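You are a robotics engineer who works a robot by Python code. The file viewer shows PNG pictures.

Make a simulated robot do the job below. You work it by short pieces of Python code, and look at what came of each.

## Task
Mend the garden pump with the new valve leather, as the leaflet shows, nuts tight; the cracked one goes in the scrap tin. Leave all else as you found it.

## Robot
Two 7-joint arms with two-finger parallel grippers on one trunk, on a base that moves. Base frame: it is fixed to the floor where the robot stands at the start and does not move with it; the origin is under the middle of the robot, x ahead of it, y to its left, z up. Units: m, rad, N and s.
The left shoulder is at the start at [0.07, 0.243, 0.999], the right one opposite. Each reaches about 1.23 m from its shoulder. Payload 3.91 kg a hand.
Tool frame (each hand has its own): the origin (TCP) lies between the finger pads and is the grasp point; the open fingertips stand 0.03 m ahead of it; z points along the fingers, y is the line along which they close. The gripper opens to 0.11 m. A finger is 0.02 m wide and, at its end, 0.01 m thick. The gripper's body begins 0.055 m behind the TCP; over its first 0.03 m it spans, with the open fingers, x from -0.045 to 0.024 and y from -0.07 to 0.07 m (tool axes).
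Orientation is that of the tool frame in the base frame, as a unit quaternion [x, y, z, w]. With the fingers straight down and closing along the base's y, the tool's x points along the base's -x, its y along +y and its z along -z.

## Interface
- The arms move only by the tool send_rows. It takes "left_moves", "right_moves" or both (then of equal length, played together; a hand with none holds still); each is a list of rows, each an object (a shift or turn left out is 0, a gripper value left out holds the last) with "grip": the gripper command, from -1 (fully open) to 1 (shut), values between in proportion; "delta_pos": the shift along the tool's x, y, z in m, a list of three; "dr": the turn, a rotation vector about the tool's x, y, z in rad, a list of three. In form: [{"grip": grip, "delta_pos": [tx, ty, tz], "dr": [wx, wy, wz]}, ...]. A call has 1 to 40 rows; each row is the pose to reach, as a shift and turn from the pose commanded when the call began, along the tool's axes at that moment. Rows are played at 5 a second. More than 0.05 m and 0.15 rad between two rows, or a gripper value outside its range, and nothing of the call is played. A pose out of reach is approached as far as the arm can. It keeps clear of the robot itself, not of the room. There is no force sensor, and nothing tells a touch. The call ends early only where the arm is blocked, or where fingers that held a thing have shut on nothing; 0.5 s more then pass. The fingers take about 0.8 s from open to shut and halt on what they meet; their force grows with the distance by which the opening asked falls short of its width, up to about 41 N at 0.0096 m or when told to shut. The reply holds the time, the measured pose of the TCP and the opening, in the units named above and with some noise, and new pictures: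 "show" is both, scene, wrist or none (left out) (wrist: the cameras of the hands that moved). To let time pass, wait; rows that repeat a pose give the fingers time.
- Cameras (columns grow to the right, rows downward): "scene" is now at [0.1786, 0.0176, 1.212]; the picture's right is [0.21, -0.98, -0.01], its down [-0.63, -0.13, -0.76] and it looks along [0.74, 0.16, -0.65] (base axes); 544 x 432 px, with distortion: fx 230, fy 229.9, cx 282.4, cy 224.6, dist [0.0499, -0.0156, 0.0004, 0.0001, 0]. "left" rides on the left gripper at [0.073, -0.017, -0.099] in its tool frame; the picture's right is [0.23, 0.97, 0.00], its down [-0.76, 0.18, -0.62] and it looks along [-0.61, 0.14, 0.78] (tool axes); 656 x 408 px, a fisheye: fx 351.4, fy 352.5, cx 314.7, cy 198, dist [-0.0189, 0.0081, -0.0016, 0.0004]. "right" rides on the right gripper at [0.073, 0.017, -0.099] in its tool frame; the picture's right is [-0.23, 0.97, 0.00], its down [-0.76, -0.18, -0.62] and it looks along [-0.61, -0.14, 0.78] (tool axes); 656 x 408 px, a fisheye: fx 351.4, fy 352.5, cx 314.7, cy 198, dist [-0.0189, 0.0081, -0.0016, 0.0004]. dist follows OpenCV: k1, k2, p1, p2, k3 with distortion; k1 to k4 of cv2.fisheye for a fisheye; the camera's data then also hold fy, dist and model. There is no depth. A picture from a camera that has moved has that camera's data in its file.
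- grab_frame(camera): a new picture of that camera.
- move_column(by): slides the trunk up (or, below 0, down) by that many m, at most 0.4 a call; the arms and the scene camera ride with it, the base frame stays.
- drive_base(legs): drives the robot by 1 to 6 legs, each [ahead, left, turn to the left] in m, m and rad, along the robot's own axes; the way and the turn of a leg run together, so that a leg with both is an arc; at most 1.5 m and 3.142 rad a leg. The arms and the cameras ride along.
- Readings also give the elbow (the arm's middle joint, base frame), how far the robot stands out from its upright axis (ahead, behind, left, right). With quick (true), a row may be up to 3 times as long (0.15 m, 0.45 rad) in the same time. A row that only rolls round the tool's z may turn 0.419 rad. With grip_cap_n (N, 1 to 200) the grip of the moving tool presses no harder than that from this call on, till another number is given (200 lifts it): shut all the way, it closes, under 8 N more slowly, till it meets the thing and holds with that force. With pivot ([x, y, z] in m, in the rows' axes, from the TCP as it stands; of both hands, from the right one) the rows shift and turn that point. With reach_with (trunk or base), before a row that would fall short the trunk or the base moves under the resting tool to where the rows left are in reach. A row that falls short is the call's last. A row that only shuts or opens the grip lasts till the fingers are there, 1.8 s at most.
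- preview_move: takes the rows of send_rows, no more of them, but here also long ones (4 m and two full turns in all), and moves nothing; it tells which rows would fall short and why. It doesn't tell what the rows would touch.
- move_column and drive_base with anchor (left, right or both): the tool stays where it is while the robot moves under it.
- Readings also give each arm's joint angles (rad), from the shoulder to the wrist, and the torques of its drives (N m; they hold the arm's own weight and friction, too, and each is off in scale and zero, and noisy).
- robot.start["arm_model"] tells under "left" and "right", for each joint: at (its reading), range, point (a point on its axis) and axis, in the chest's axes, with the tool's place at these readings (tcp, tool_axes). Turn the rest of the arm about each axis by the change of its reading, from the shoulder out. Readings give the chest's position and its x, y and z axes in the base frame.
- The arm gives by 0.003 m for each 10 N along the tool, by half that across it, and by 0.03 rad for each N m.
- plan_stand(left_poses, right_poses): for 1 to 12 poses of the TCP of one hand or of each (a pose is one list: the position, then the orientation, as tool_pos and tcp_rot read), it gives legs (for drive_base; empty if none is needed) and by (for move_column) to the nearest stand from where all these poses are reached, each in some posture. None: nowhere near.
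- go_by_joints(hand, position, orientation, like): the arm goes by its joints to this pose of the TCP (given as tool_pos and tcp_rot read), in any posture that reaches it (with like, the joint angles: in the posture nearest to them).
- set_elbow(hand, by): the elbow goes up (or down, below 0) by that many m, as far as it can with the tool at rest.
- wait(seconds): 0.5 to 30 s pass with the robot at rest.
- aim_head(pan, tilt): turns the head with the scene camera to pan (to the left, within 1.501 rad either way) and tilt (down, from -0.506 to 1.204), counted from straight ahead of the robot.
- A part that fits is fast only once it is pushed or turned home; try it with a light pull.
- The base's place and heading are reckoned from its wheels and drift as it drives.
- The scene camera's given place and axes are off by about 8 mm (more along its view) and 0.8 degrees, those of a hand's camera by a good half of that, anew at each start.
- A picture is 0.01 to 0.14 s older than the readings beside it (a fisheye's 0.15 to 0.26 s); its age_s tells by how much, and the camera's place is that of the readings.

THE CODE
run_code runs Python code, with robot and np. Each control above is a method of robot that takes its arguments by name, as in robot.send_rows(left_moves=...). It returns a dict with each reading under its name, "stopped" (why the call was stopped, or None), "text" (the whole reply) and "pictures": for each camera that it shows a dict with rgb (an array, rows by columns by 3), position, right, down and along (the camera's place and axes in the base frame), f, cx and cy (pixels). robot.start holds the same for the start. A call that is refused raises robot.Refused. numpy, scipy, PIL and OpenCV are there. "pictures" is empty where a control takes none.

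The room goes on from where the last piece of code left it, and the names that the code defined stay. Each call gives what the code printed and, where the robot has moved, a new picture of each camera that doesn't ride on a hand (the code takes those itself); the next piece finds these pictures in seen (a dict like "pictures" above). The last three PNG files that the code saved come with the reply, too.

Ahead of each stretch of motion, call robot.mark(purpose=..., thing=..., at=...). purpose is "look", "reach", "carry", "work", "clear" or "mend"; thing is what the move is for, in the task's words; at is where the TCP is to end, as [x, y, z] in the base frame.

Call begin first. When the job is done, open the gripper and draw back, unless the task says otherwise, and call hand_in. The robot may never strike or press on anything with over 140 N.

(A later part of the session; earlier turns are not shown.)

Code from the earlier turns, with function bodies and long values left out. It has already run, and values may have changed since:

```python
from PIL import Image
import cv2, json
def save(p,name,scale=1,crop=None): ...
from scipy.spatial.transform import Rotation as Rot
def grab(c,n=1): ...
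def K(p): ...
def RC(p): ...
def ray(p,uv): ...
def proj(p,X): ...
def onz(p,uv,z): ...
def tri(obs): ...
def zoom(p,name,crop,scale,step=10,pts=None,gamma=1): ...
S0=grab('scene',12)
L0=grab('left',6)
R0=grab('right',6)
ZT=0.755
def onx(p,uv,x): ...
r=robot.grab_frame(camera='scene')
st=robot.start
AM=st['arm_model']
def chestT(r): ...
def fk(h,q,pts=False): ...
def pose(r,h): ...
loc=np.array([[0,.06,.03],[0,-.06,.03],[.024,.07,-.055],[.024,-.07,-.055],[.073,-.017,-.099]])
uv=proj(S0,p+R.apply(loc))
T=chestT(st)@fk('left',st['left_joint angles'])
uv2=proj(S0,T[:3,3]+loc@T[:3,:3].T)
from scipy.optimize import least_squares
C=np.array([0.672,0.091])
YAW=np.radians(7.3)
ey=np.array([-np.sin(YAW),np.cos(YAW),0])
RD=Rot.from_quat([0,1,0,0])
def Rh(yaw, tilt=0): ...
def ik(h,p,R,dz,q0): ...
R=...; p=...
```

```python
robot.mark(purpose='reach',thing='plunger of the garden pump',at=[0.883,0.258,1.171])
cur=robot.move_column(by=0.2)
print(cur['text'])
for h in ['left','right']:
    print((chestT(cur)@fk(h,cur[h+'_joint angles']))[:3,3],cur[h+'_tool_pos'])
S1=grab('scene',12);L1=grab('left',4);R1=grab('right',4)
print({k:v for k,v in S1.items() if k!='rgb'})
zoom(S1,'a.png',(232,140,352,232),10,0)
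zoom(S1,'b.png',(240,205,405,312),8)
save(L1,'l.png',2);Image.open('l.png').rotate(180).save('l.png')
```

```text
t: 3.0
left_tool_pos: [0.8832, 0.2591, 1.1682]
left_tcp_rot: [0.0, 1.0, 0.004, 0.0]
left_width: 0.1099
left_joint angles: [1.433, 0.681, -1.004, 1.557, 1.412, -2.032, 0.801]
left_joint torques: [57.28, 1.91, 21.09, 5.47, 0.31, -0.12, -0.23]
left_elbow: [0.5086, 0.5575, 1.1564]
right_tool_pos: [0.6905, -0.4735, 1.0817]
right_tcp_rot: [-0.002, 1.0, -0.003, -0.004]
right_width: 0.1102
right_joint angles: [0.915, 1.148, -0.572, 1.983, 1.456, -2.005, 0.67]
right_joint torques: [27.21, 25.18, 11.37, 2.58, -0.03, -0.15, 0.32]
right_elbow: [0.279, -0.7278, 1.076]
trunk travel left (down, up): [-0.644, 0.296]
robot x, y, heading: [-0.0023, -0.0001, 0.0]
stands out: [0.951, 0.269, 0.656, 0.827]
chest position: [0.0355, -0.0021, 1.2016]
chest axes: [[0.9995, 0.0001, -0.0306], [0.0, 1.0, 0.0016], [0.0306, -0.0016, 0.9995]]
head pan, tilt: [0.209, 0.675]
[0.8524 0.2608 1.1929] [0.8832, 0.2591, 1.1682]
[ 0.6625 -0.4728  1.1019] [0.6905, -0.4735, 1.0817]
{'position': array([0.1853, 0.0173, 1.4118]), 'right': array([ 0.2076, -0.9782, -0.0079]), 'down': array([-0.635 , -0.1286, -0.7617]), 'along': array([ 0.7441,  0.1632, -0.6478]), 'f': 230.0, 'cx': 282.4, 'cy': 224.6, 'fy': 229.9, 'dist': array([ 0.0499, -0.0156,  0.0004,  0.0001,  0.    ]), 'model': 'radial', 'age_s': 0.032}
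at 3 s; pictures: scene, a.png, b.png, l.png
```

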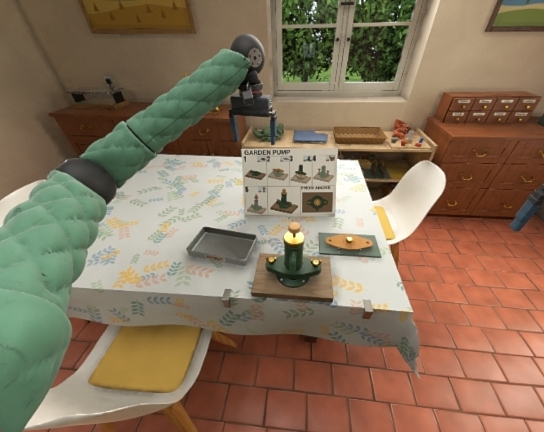

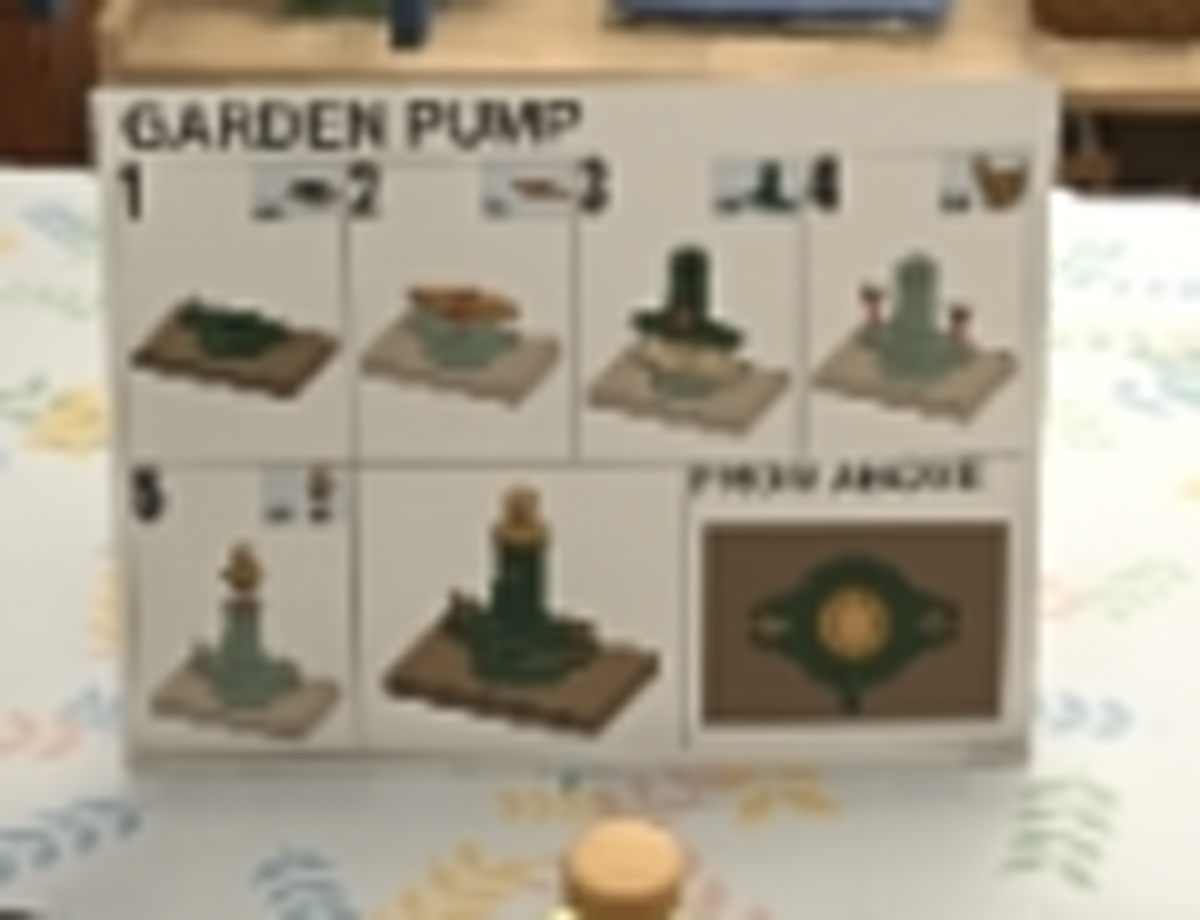

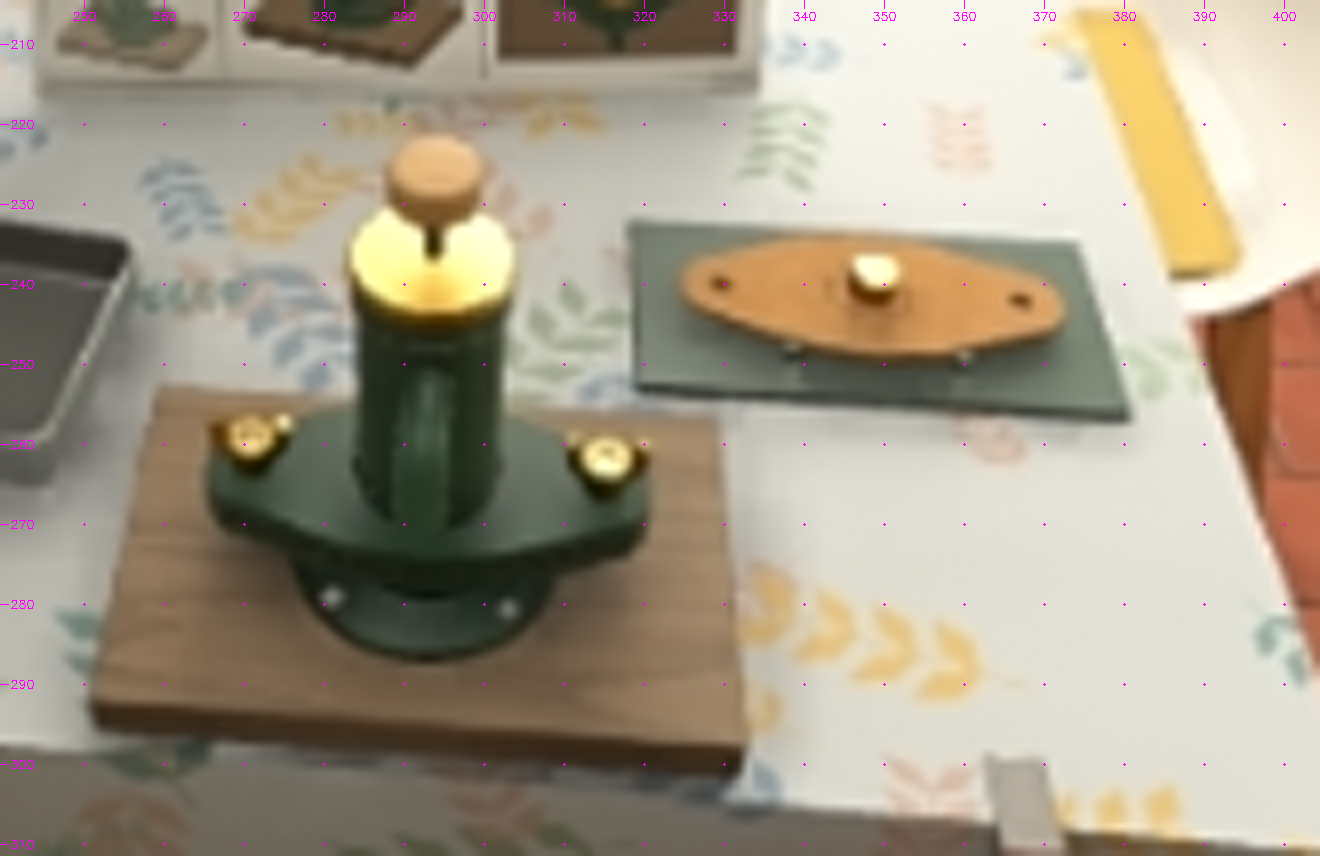

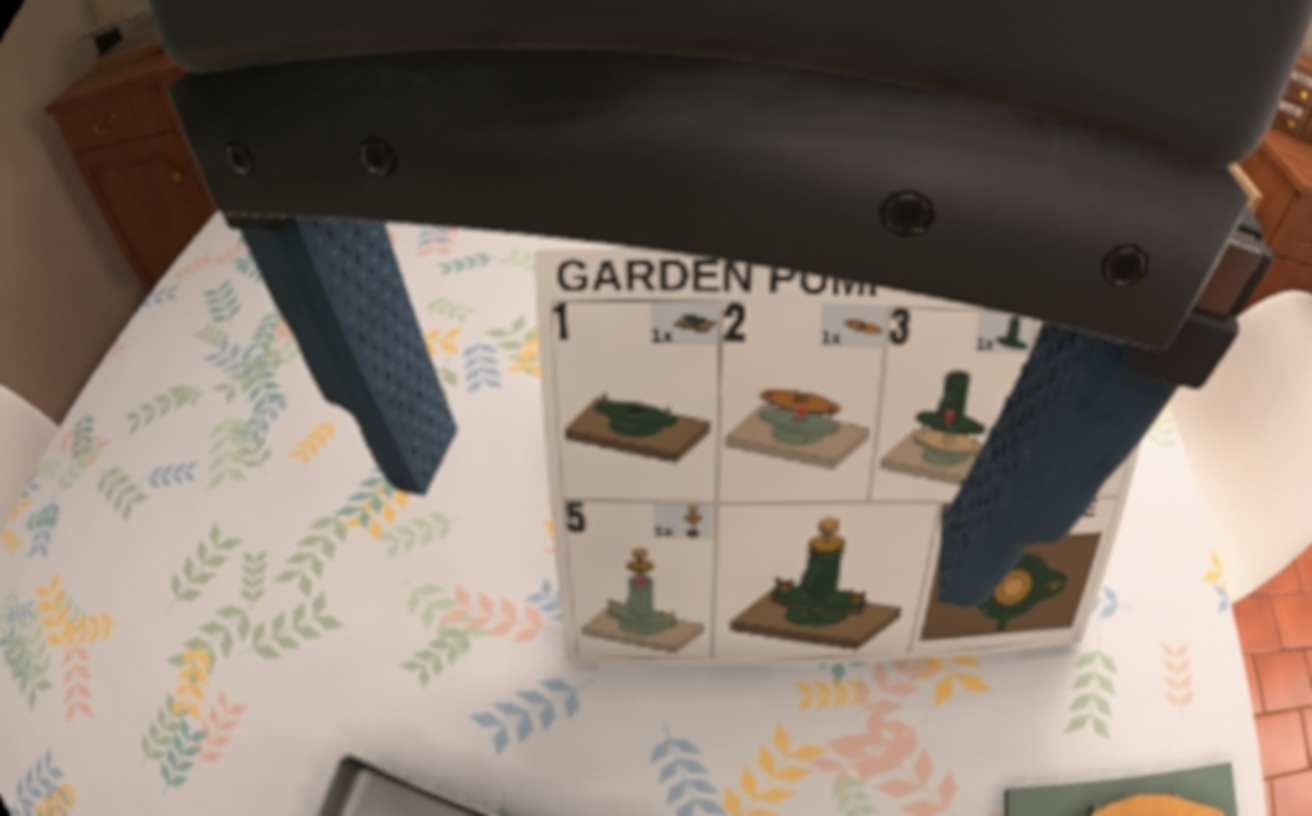

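```python
pairs=dict(nutL=((268.3,208.5),(270.8,259)),nutR=((321.8,210.7),(315.2,261.5)),knob=((296.6,156.3),(293.9,225.4)),cap=((296,174),(293.4,236.6)),
 holeL=((337,197),(329.6,239.9)),holeR=((380.6,198.5),(367,242)),wt=((359.3,194),(348.7,238.2)),bNL=((244.2,246),(250.6,292.3)),bNR=((343,251.5),(333,297.8)),matFL=((323.6,191),(318,232.2)),
 scL=((280.4,232.8),(280.9,279)),scR=((306.8,234.2),(303,280.5)))
for n,(a,b) in pairs.items(): print(n,tri([(S0,a),(S1,b)]))
from scipy.interpolate import PchipInterpolator
def path(wps,v=0.035,w=0.12,n=None,smooth=0.0,ease=True):
    """wps: list of (p,R). Poly-line with rounded corners, sampled into rows."""
    Ps=[];Qs=[]
    for (p0,r0),(p1,r1) in zip(wps[:-1],wps[1:]):
        rv=(r1*r0.inv()).as_rotvec();m=max(2,int(max(np.linalg.norm(p1-p0)/0.001,np.linalg.norm(rv)/0.004)))
        for t in np.linspace(0,1,m,endpoint=False):
            Ps.append(p0+(p1-p0)*t);Qs.append((Rot.from_rotvec(rv*t)*r0).as_quat())
    Ps.append(wps[-1][0]);Qs.append(wps[-1][1].as_quat())
    Ps=np.array(Ps);Qs=np.array(Qs)
    for i in range(1,len(Qs)):
        if Qs[i]@Qs[i-1]<0: Qs[i]*=-1
    k=int(smooth/0.001)
    if k>0:
        X=np.c_[Ps,Qs];Y=X.copy()
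        for i in range(len(X)):
            j=min(k,i,len(X)-1-i);Y[i]=X[i-j:i+j+1].mean(0)
        Ps=Y[:,:3];Qs=Y[:,3:]
    Rs=Rot.from_quat(Qs)
    c=np.maximum(np.linalg.norm(np.diff(Ps,axis=0),axis=1)/v,(Rs[1:]*Rs[:-1].inv()).magnitude()/w)+1e-9
    s=np.r_[0,np.cumsum(c)]
    if n is None: n=max(1,int(np.ceil(s[-1]+(1 if ease and s[-1]>2 else 0)-1e-3)))
    wt=np.ones(n)
    if ease and n>3: wt[0]=wt[-1]=.5
    ts=np.cumsum(wt)/wt.sum()*s[-1]
    return [(np.array([np.interp(t,s,Ps[:,j]) for j in range(3)]),Rot.from_quat([np.interp(t,s,Qs[:,j]) for j in range(4)])) for t in ts]
CMD={h:pose(cur,h) for h in ['left','right']}
def sync(h): CMD[h]=pose(cur,h)
def g_of(w): return float(np.clip(1-2*w/0.11,-1,1))
def mkrows(h,poses,grip=None):
    p0,r0=CMD[h];rows=[]
    for i,(p,r) in enumerate(poses):
        d={'delta_pos':r0.inv().apply(p-p0).tolist(),'dr':(r0.inv()*r).as_rotvec().tolist()}
        g=grip[i] if isinstance(grip,(list,np.ndarray)) else grip
        if g is not None: d['grip']=float(g)
        rows.append(d)
    return rows
LOG=[]
def report(h):
    p,r=pose(cur,h)
    print(h,'t',cur['t'],'pos',p,'err mm',((p-CMD[h][0])*1000).round(1),'rot err',(r*CMD[h][1].inv()).as_rotvec().round(3),'w',cur[h+'_width'],'stopped',cur['stopped'])
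    print('   q',cur[h+'_joint angles'],'tau',cur[h+'_joint torques'])
def send(left=None,right=None,gl=None,gr=None,quiet=False,**kw):
    global cur
    a={}
    if left: a['left_moves']=mkrows('left',left,gl)
    if right: a['right_moves']=mkrows('right',right,gr)
    cur=robot.send_rows(**a,**kw);LOG.append(cur)
    for h,ps in [('left',left),('right',right)]:
        if ps:
            CMD[h]=ps[-1]
            if not quiet: report(h)
    if cur['stopped']:
        print(cur['text']);raise RuntimeError('stopped')
    return cur
def mv(h,ps,g=None,**kw):
    return send(**{h:ps,('gl' if h=='left' else 'gr'):g},**kw)
def prev(h,ps):
    r=robot.preview_move(**{h+'_moves':mkrows(h,ps)});print(h,r['text'])
pl=path([CMD['left'],(np.array([0.665,0.092,1.10]),Rh(YAW))])
prev('left',pl)
pr=path([CMD['right'],(np.array([0.695,-0.10,0.96]),Rh(YAW-np.pi/2,np.radians(45)))])
prev('right',pr);print(len(pl),len(pr))
pr=path([CMD['right'],(np.array([0.695,-0.10,0.96]),Rh(YAW+np.pi/2,-np.radians(35)))])
prev('right',pr)
```

```text
nutL (array([0.665 , 0.1627, 0.84  ]), [0.0003019391757952752, 0.0003019391757952795])
nutR (array([0.684 , 0.0198, 0.8396]), [1.2393733268182821e-05, 1.239373326817988e-05])
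knob (array([0.6703, 0.0908, 0.9922]), [0.00015224968807418495, 0.00015224968807421257])
cap (array([0.672 , 0.0913, 0.9473]), [7.653760857670054e-05, 7.653760857665077e-05])
holeL (array([ 0.8694, -0.0245,  0.7686]), [9.300697314633019e-05, 9.300697314635309e-05])
holeR (array([ 0.8852, -0.1673,  0.7702]), [0.00014088542855241338, 0.00014088542855242357])
wt (array([ 0.877 , -0.0954,  0.7845]), [0.00024135647271736782, 0.00024135647271733747])
bNL (array([0.5683, 0.2053, 0.7828]), [9.74727233970944e-05, 9.747272339707166e-05])
bNR (array([ 0.6043, -0.0468,  0.7784]), [0.0006930207736063016, 0.0006930207736062666])
matFL (array([0.9204, 0.0242, 0.7556]), [0.0005958733698470169, 0.000595873369847002])
scL (array([0.6344, 0.123 , 0.785 ]), [0.0003016927450376726, 0.0003016927450376959])
scR (array([0.6436, 0.0513, 0.7846]), [0.00030433070951129255, 0.0003043307095113014])
left every row is in reach
right every row is in reach
10 15
right every row is in reach
at 3 s; pictures: scene
```

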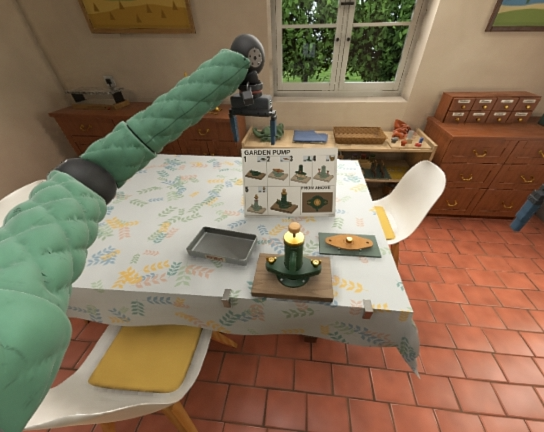

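```python
robot.mark(purpose='reach',thing='plunger of the garden pump',at=[0.671,0.091,0.997])
pl=path([CMD['left'],(np.array([0.675,0.095,1.11]),Rh(YAW)),(np.array([0.671,0.091,1.07]),Rh(YAW))],smooth=.04)
mv('left',pl,np.linspace(-1,g_of(0.06),len(pl)))
L2=grab('left',6);S2=grab('scene',6);r2=cur
save(L2,'l.png',2)
zoom(S2,'a.png',(250,60,350,260),5,10,gamma=.6)
print({k:v for k,v in L2.items() if k!='rgb'})
```

```text
left t 6.1 pos [0.6712 0.0941 1.0717] err mm [0.2 3.1 1.7] rot err [ 0.002  0.    -0.003] w 0.0594 stopped None
   q [1.538, 0.717, -1.37, 2.091, 1.611, -1.733, 1.496] tau [49.61, 1.14, 23.28, 0.44, 0.28, 0.07, -0.31]
{'position': array([0.6006, 0.0667, 1.1695]), 'right': array([-0.3443,  0.9389,  0.0029]), 'down': array([0.7345, 0.2673, 0.6237]), 'along': array([ 0.5848,  0.2169, -0.7816]), 'f': 351.4, 'cx': 314.7, 'cy': 198.0, 'fy': 352.5, 'dist': array([-0.0189,  0.0081, -0.0016,  0.0004]), 'model': 'fisheye', 'age_s': 0.211}
at 6 s; pictures: scene, l.png, a.png
```

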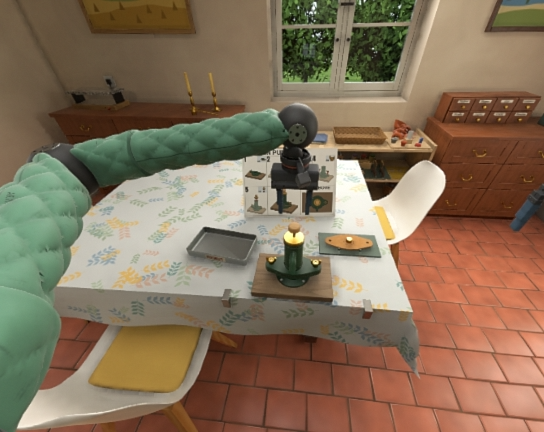

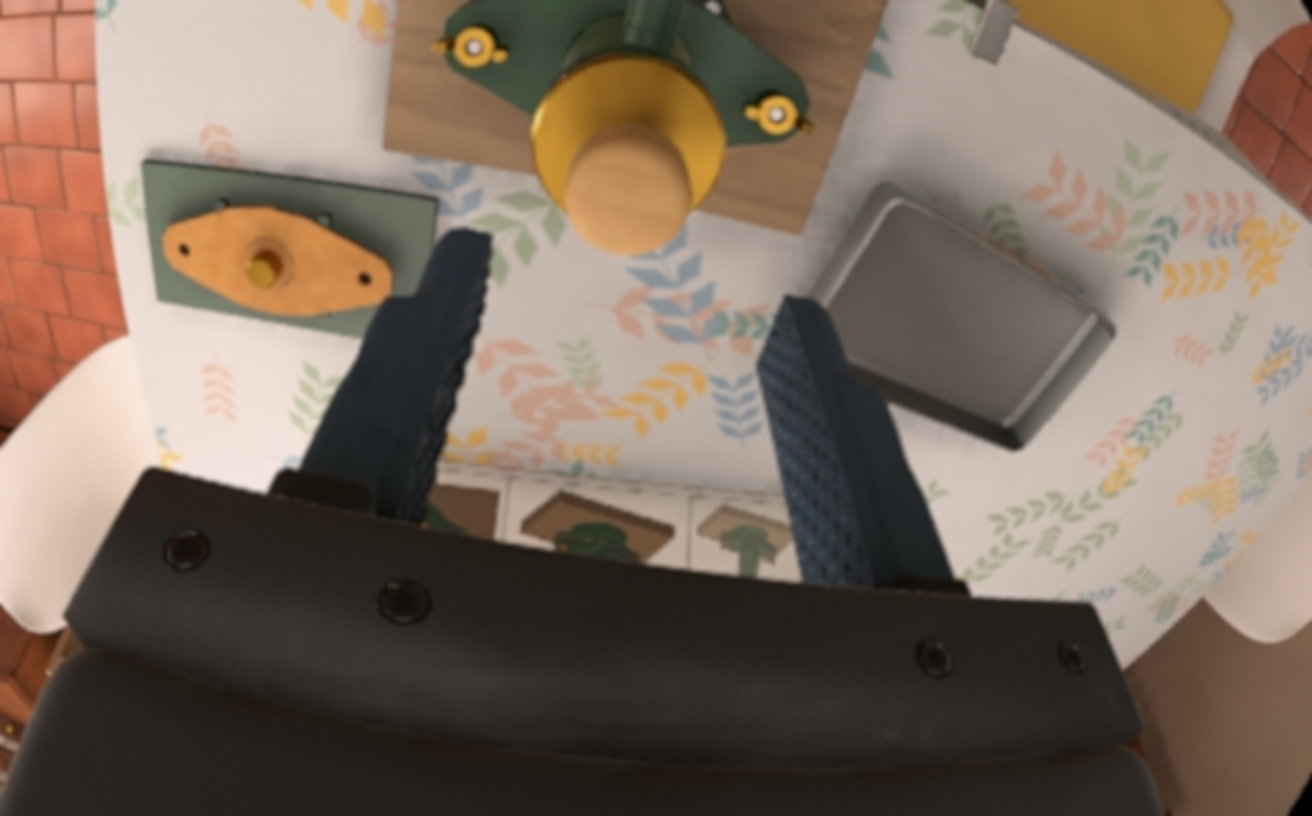

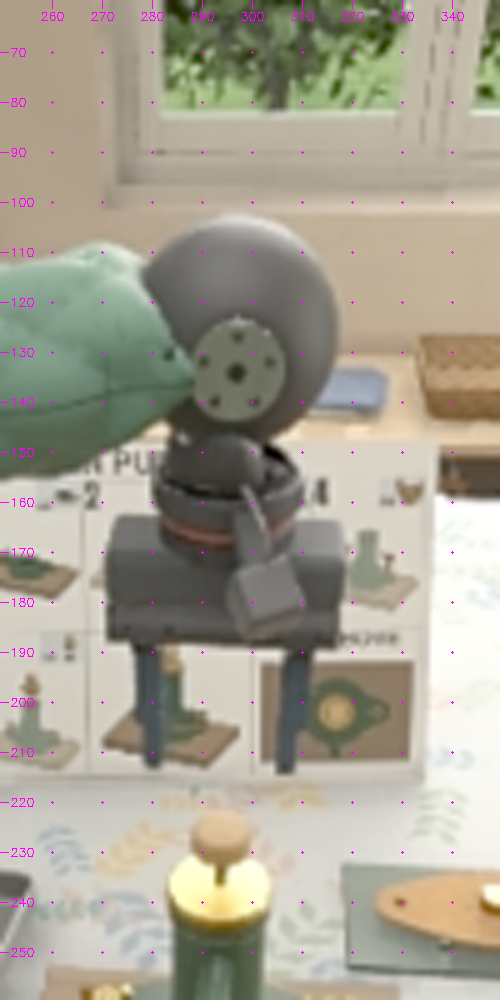

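```python
zoom(L2,'a.png',(205,0,415,135),6)
zoom(L2,'b.png',(65,70,255,190),7)
zoom(L2,'c.png',(370,80,570,235),6)
```

```text
at 6 s; pictures: a.png, b.png, c.png
```

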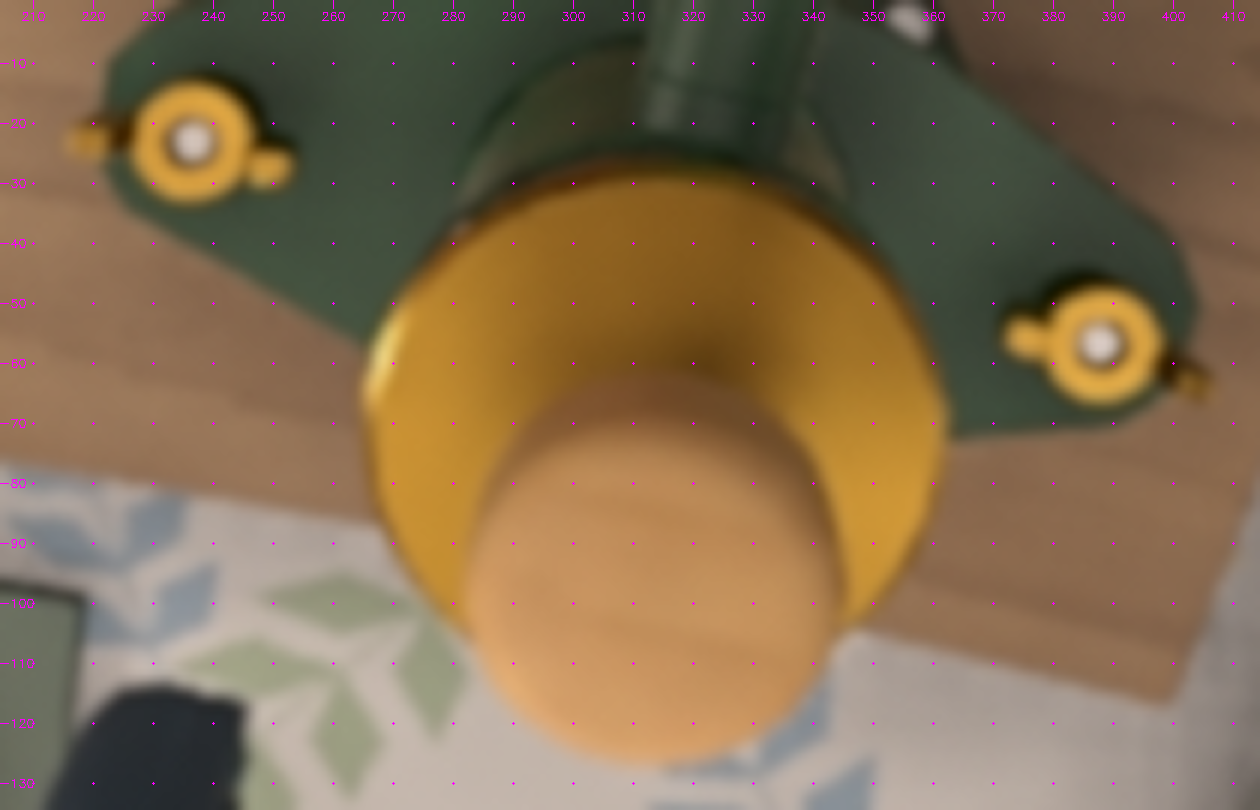

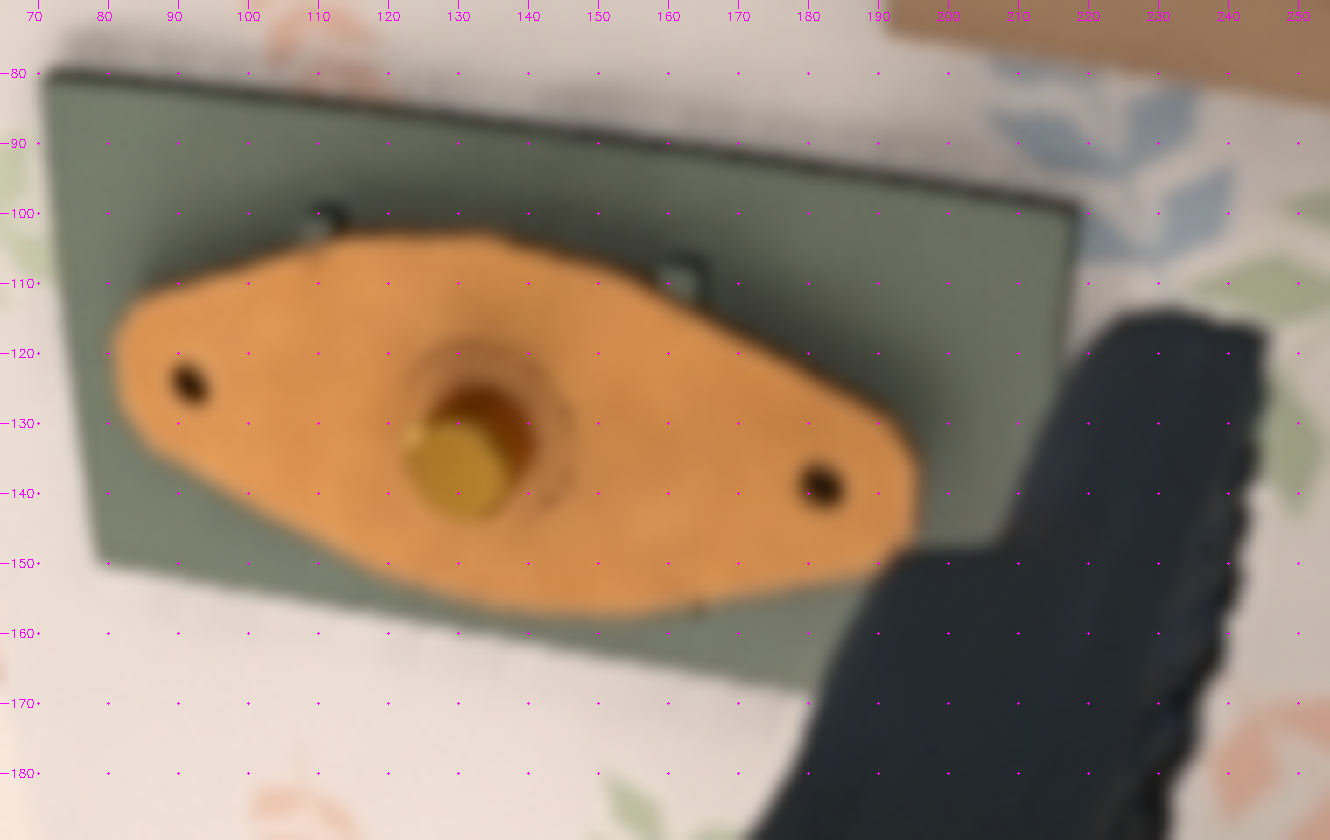

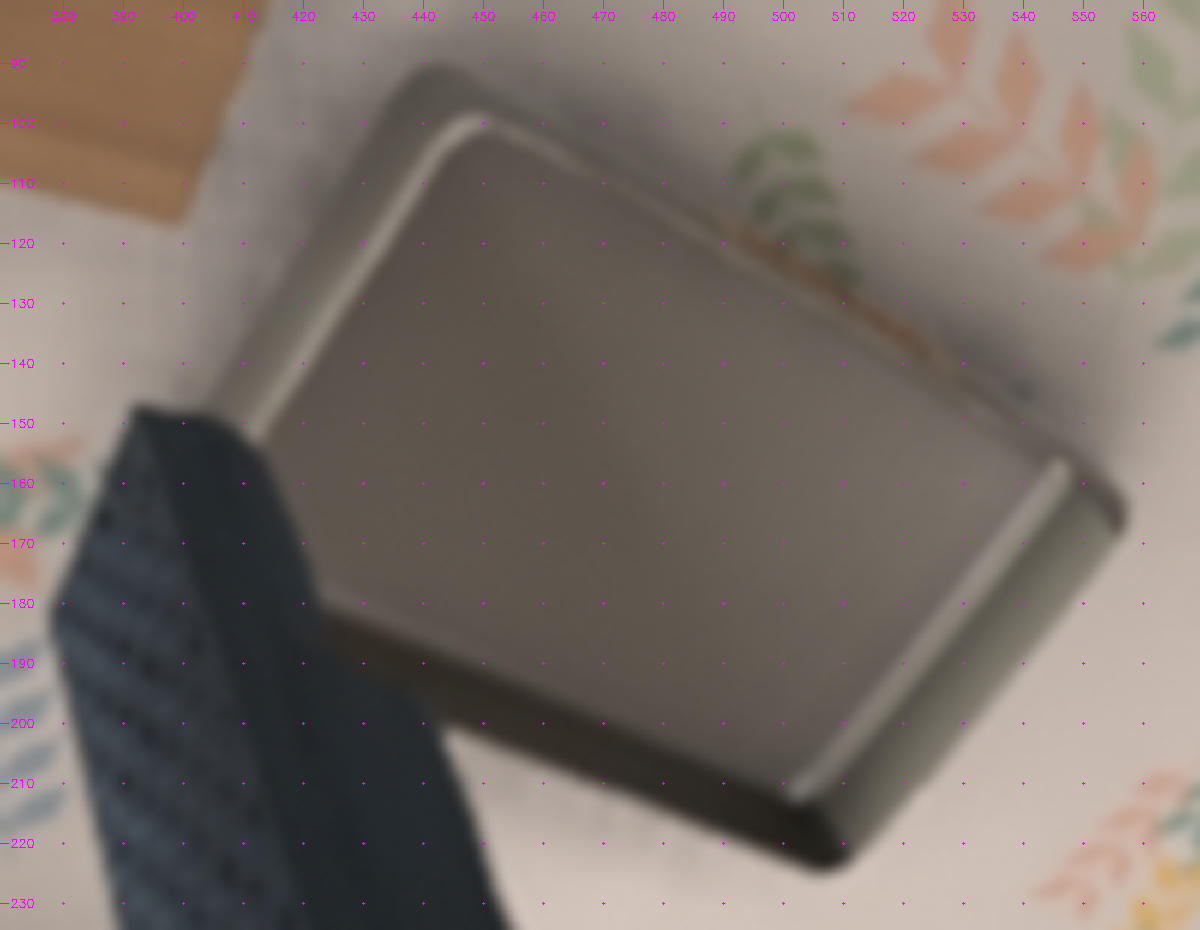

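```python
l2=dict(nutL=(388.3,57),nutR=(236.4,23),knob=(313.8,99),holeL=(181.8,139),holeR=(91.7,124.5),wt=(129.8,136.6),scL=(355.5,2.5))
for n,u in l2.items():
    a,b=pairs[n];X,e=tri([(S0,a),(S1,b),(L2,u)]);print(n,X,np.round(e,4))
p,R=pose(r2,'left')
w=r2['left_width']/2
loc=np.array([[.01,w,.03],[-.01,w,.03],[.01,-w,.03],[-.01,-w,.03]])
print(proj(L2,p+R.apply(loc)))
for h,Pp in [('left',L0),('right',R0)]:
    p,R=pose(st,h);w=.055
    loc=np.array([[.01,w,.03],[-.01,w,.03],[.01,-w,.03],[-.01,-w,.03],[.01,w,-.03],[-.01,w,-.03],[.01,-w,-.03],[-.01,-w,-.03]])
    uv=proj(Pp,p+R.apply(loc));print(h,uv)
    print(R.inv().apply(Pp['position']-p),(R.inv().as_matrix()@RC(Pp)).T)
    zoom(Pp,h+'.png',(90,90,560,320),3,20,uv,gamma=.6)
```

```text
nutL [0.6596 0.1619 0.8452] [0.0011 0.0013 0.0016]
nutR [0.6761 0.0196 0.8467] [0.001  0.0013 0.0005]
knob [0.6693 0.0911 0.9928] [0.0003 0.0006 0.0008]
holeL [ 0.863  -0.0247  0.7736] [0.001  0.0008 0.0011]
holeR [ 0.8771 -0.1658  0.7768] [0.0016 0.0007 0.0015]
wt [ 0.8699 -0.0951  0.7902] [0.0016 0.0007 0.0017]
scL [0.6264 0.1215 0.7939] [0.0011 0.0014 0.0007]
[[390.8639 143.765 ]
 [376.009  180.9952]
 [251.0826 114.787 ]
 [245.0852 155.9569]]
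left [[442.6145 153.4335]
 [425.4746 188.4156]
 [190.9327 100.8215]
 [188.8222 142.4725]
 [492.4833 253.2422]
 [462.7076 291.2494]
 [128.8606 190.6739]
 [136.6459 241.2028]]
[ 0.0718 -0.0177 -0.0981] [[ 0.227   0.9739  0.0007]
 [-0.762   0.178  -0.6226]
 [-0.6065  0.1408  0.7825]]
right [[439.0341 104.098 ]
 [440.9857 144.9324]
 [190.5678 155.6621]
 [207.3896 190.1089]
 [499.6799 193.6329]
 [492.0531 242.5992]
 [143.0751 254.8679]
 [172.0186 292.0216]]
[ 0.0741  0.0171 -0.0994] [[-0.2271  0.9739 -0.0014]
 [-0.7613 -0.1784 -0.6234]
 [-0.6074 -0.1404  0.7819]]
at 6 s; pictures: left.png, right.png
```

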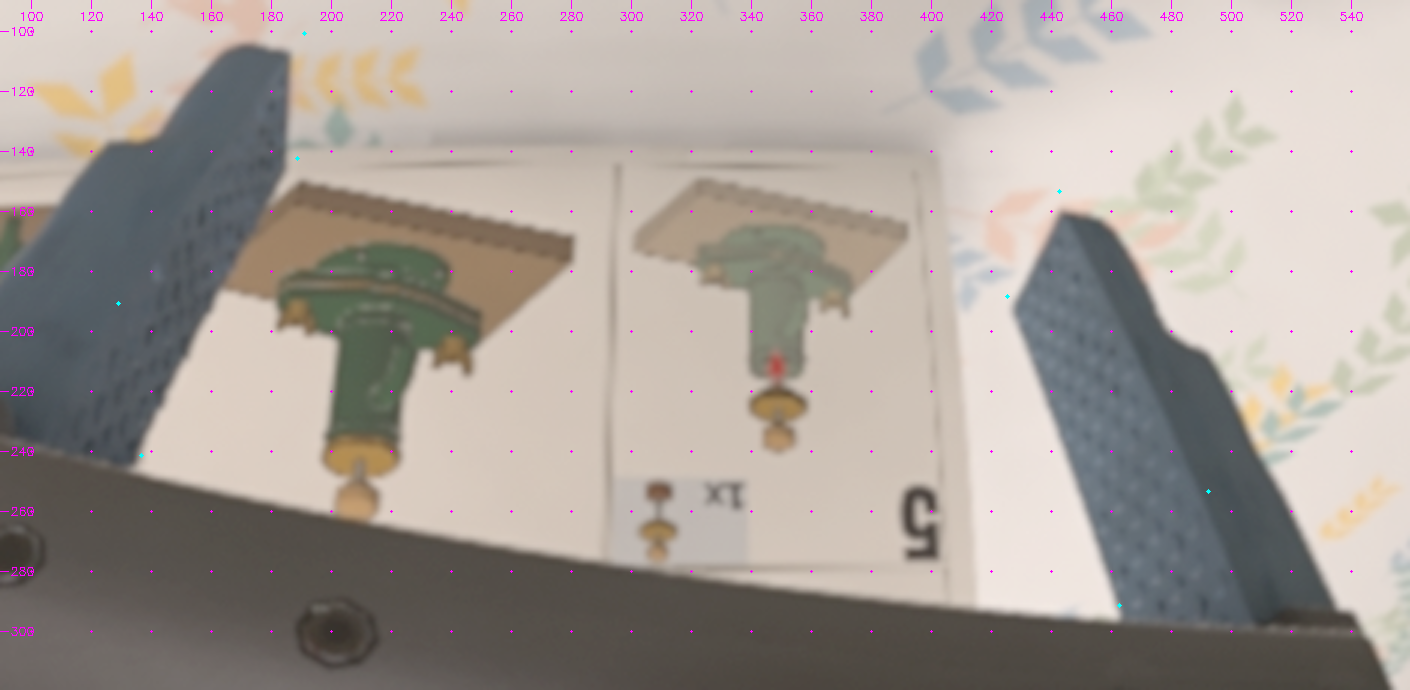

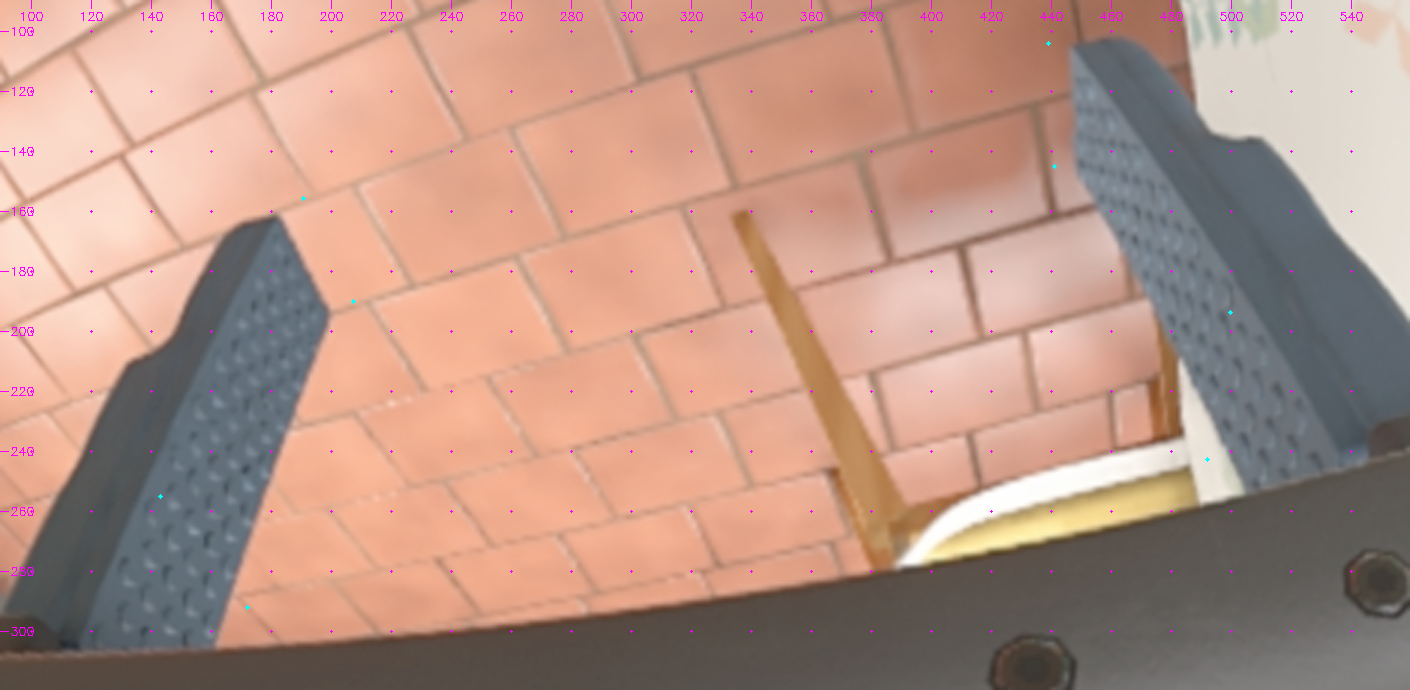

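```python
VIEWS={'S0':('scene',S0),'S1':('scene',S1),'L0':('left',L0),'L1':('left',L1),'L2':('left',L2),'R0':('right',R0),'R1':('right',R1)}
def look(c,name,n=5):
    p=grab(c,n);p['cam']=c
    if c!='scene': p['tcp']=pose(cur,c);p['w']=cur[c+'_width']
    p['cur']=cur
    VIEWS[name]=(c,p);globals()[name]=p;return p
for n,(c,p) in VIEWS.items(): p['cam']=c
sync('left')
pl=path([CMD['left'],(np.array([0.669,0.091,1.03]),Rh(YAW)),(np.array([0.669,0.091,0.993]),Rh(YAW))],v=.025,smooth=.02)
mv('left',pl,g_of(0.06))
look('left','L3');look('scene','S3')
p,R=pose(cur,'left')
zoom(L3,'l.png',(150,20,480,320),3,20,proj(L3,[p,p-[0,0,.046]]))
zoom(S3,'a.png',(250,180,350,300),7,10,gamma=.7)
```

```text
left t 7.5 pos [0.6691 0.0897 0.9935] err mm [ 0.1 -1.3  0.5] rot err [-0.004 -0.     0.005] w 0.0594 stopped None
   q [1.452, 0.723, -1.431, 2.101, 1.497, -1.656, 1.499] tau [49.26, 0.4, 22.53, 4.2, 0.17, 0.43, -0.38]
at 8 s; pictures: scene, l.png, a.png
```

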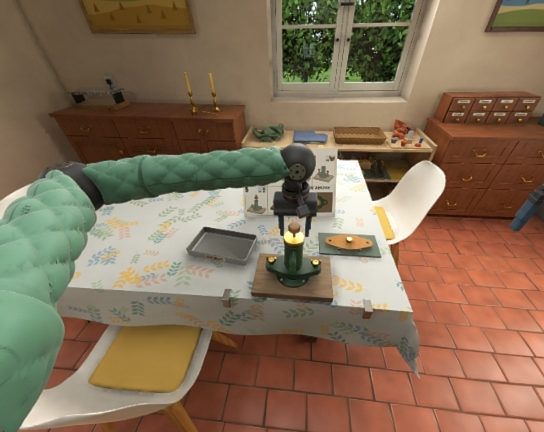

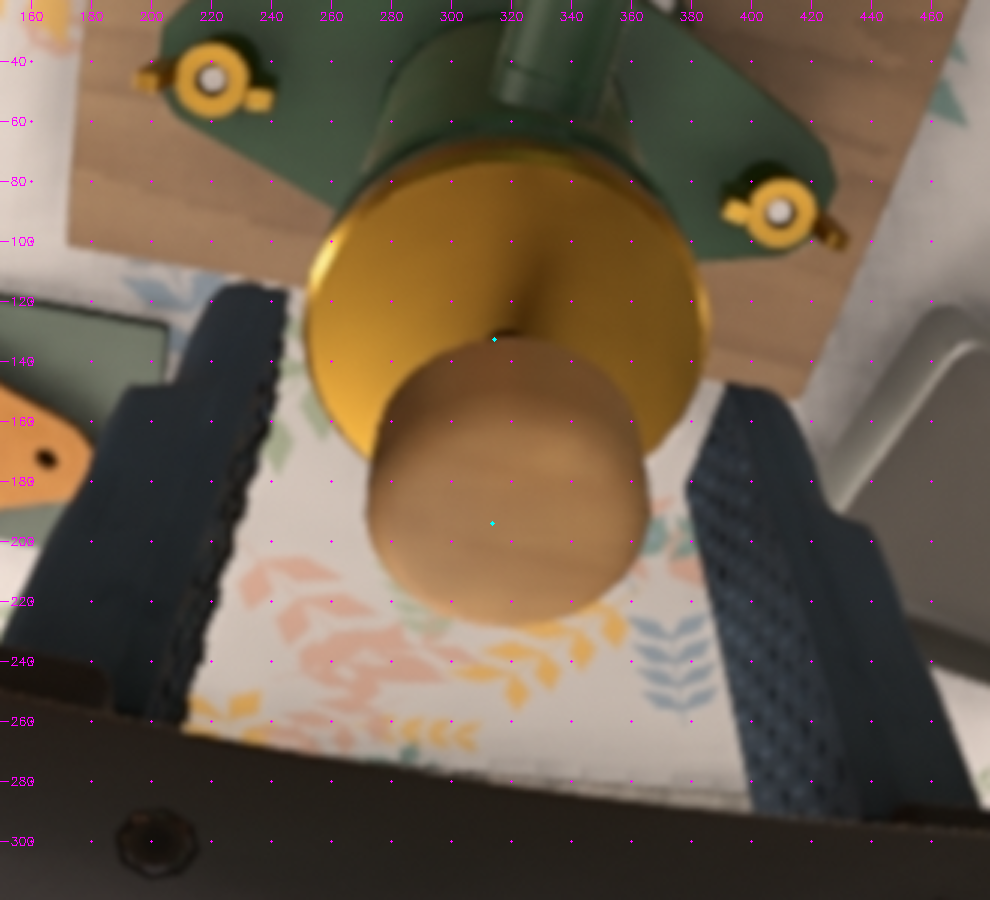

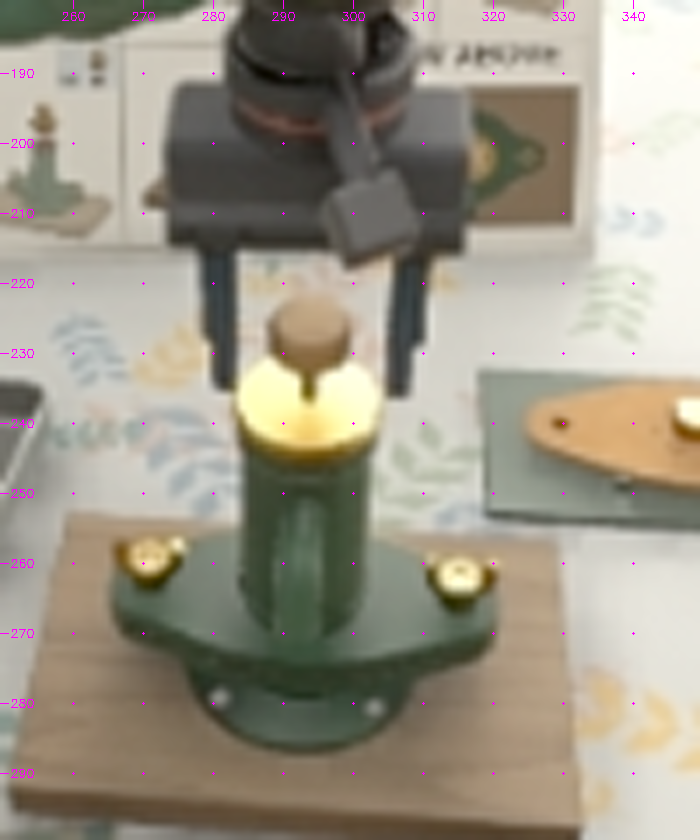

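```python
DEL={c:np.zeros(6) for c in ['scene','left','right']}
def cor(p,d=None,extra=None):
    d=DEL[p['cam']] if d is None else d
    M=RC(p);q=dict(p);q['position']=np.array(p['position'])+M@d[:3];M=M@Rot.from_rotvec(d[3:]).as_matrix()
    if extra is not None:
        q['position']=q['position']+extra[:3];M=Rot.from_rotvec(extra[3:]).as_matrix()@M
    q['right'],q['down'],q['along']=M.T;return q
def fproj(p,pos,M,X):
    c=(np.atleast_2d(X)-pos)@M;a=c[:,0]/c[:,2];b=c[:,1]/c[:,2];k=p['dist']
    if p['model']=='fisheye':
        r=np.sqrt(a*a+b*b)+1e-12;t=np.arctan(r);s=t*(1+k[0]*t**2+k[1]*t**4+k[2]*t**6+k[3]*t**8)/r;x=a*s;y=b*s
    else:
        r2=a*a+b*b;s=1+k[0]*r2+k[1]*r2*r2;x=a*s+2*k[2]*a*b+k[3]*(r2+2*a*a);y=b*s+k[2]*(r2+2*b*b)+2*k[3]*a*b
    uv=np.c_[p['f']*x+p['cx'],p['fy']*y+p['cy']];uv[c[:,2]<=0]=-1e4
    return uv
def ortho(p,z,x0,x1,y0,y1,res):
    xs=np.arange(x1,x0,-res);ys=np.arange(y1,y0,-res)
    X,Y=np.meshgrid(xs,ys,indexing='ij')
    uv=fproj(p,p['position'],RC(p),np.c_[X.ravel(),Y.ravel(),np.full(X.size,z)]).reshape(X.shape+(2,)).astype(np.float32)
    return cv2.remap(p['rgb'],uv[...,0],uv[...,1],cv2.INTER_CUBIC),uv,xs,ys
def feat(im):
    a=np.log(im.astype(np.float32)+8);return cv2.GaussianBlur(a,(0,0),1.5)-cv2.GaussianBlur(a,(0,0),8)
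OBS={}
def addobs(pt,view,uv,s=0.4): OBS.setdefault(pt,{})[view]=(np.array(uv,float),s)
def cloth(ref,others,z,step=45,hw=26,sr=16,thr=.8):
    box=(0.55,1.3,-0.28,0.72,0.001)
    A,uvA,xs,ys=ortho(cor(VIEWS[ref][1]),z,*box);FA=feat(A)
    O={v:ortho(cor(VIEWS[v][1]),z,*box) for v in others};FO={v:feat(O[v][0]) for v in others};cnt={v:0 for v in others}
    for i in range(hw+sr,len(xs)-hw-sr,step):
        for j in range(hw+sr,len(ys)-hw-sr,step):
            if xs[i]>0.93+0.2*(0.37-ys[j]) and -0.1<ys[j]<0.43: continue
            pa=A[i-hw-8:i+hw+9,j-hw-8:j+hw+9].astype(float)
            if pa.max(2).min()<95 or np.median(pa.min(2)/pa.max(2))<.7: continue
            t=FA[i-hw:i+hw+1,j-hw:j+hw+1]
            if t.std()<0.02: continue
            for v in others:
                pb=O[v][0][i-hw-8:i+hw+9,j-hw-8:j+hw+9]
                if pb.max(2).min()<95: continue
                m=cv2.matchTemplate(FO[v][i-hw-sr:i+hw+sr+1,j-hw-sr:j+hw+sr+1],t,cv2.TM_CCOEFF_NORMED)
                a,b=np.unravel_index(m.argmax(),m.shape)
                if m[a,b]<thr or a in(0,2*sr) or b in(0,2*sr): continue
                da=.5*(m[a-1,b]-m[a+1,b])/(m[a-1,b]-2*m[a,b]+m[a+1,b]);db=.5*(m[a,b-1]-m[a,b+1])/(m[a,b-1]-2*m[a,b]+m[a,b+1])
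                X=np.array([xs[i]-(a-sr+da)*.001,ys[j]-(b-sr+db)*.001,z])
                nm=f'c_{ref}_{i}_{j}';addobs(nm,ref,uvA[i,j],.4);addobs(nm,v,proj(cor(VIEWS[v][1]),X)[0],.4);cnt[v]+=1
    print(ref,cnt)
for n,(a,b) in pairs.items(): addobs(n,'S0',a);addobs(n,'S1',b)
for n,u in l2.items(): addobs(n,'L2',u,1.5 if n in('knob','scL') else .5)
addobs('nutR','L3',(220.3,46.3),.5);addobs('nutL','L3',(409.8,90.5),.5);addobs('holeL','L3',(165,172.2),.5);addobs('knob','L3',(319,189),2)
addobs('holeR','R0',(628,217.2),.6)
cloth('L2',['L0','L1','L3','S0','S1'],0.756);cloth('L1',['L0','S0','S1'],0.756);cloth('S0',['R0','R1'],0.756)
zoom(L3,'a.png',(360,130,420,200),12,10,gamma=.5);zoom(L3,'b.png',(210,105,270,175),12,10,gamma=.5)
Image.fromarray(ortho(L2,0.756,0.55,1.3,-0.28,0.72,0.001)[0]).save('c.png')
```

```text
L2 {'L0': 13, 'L1': 16, 'L3': 29, 'S0': 24, 'S1': 28}
L1 {'L0': 18, 'S0': 18, 'S1': 24}
S0 {'R0': 0, 'R1': 1}
at 8 s; pictures: a.png, b.png, c.png
```

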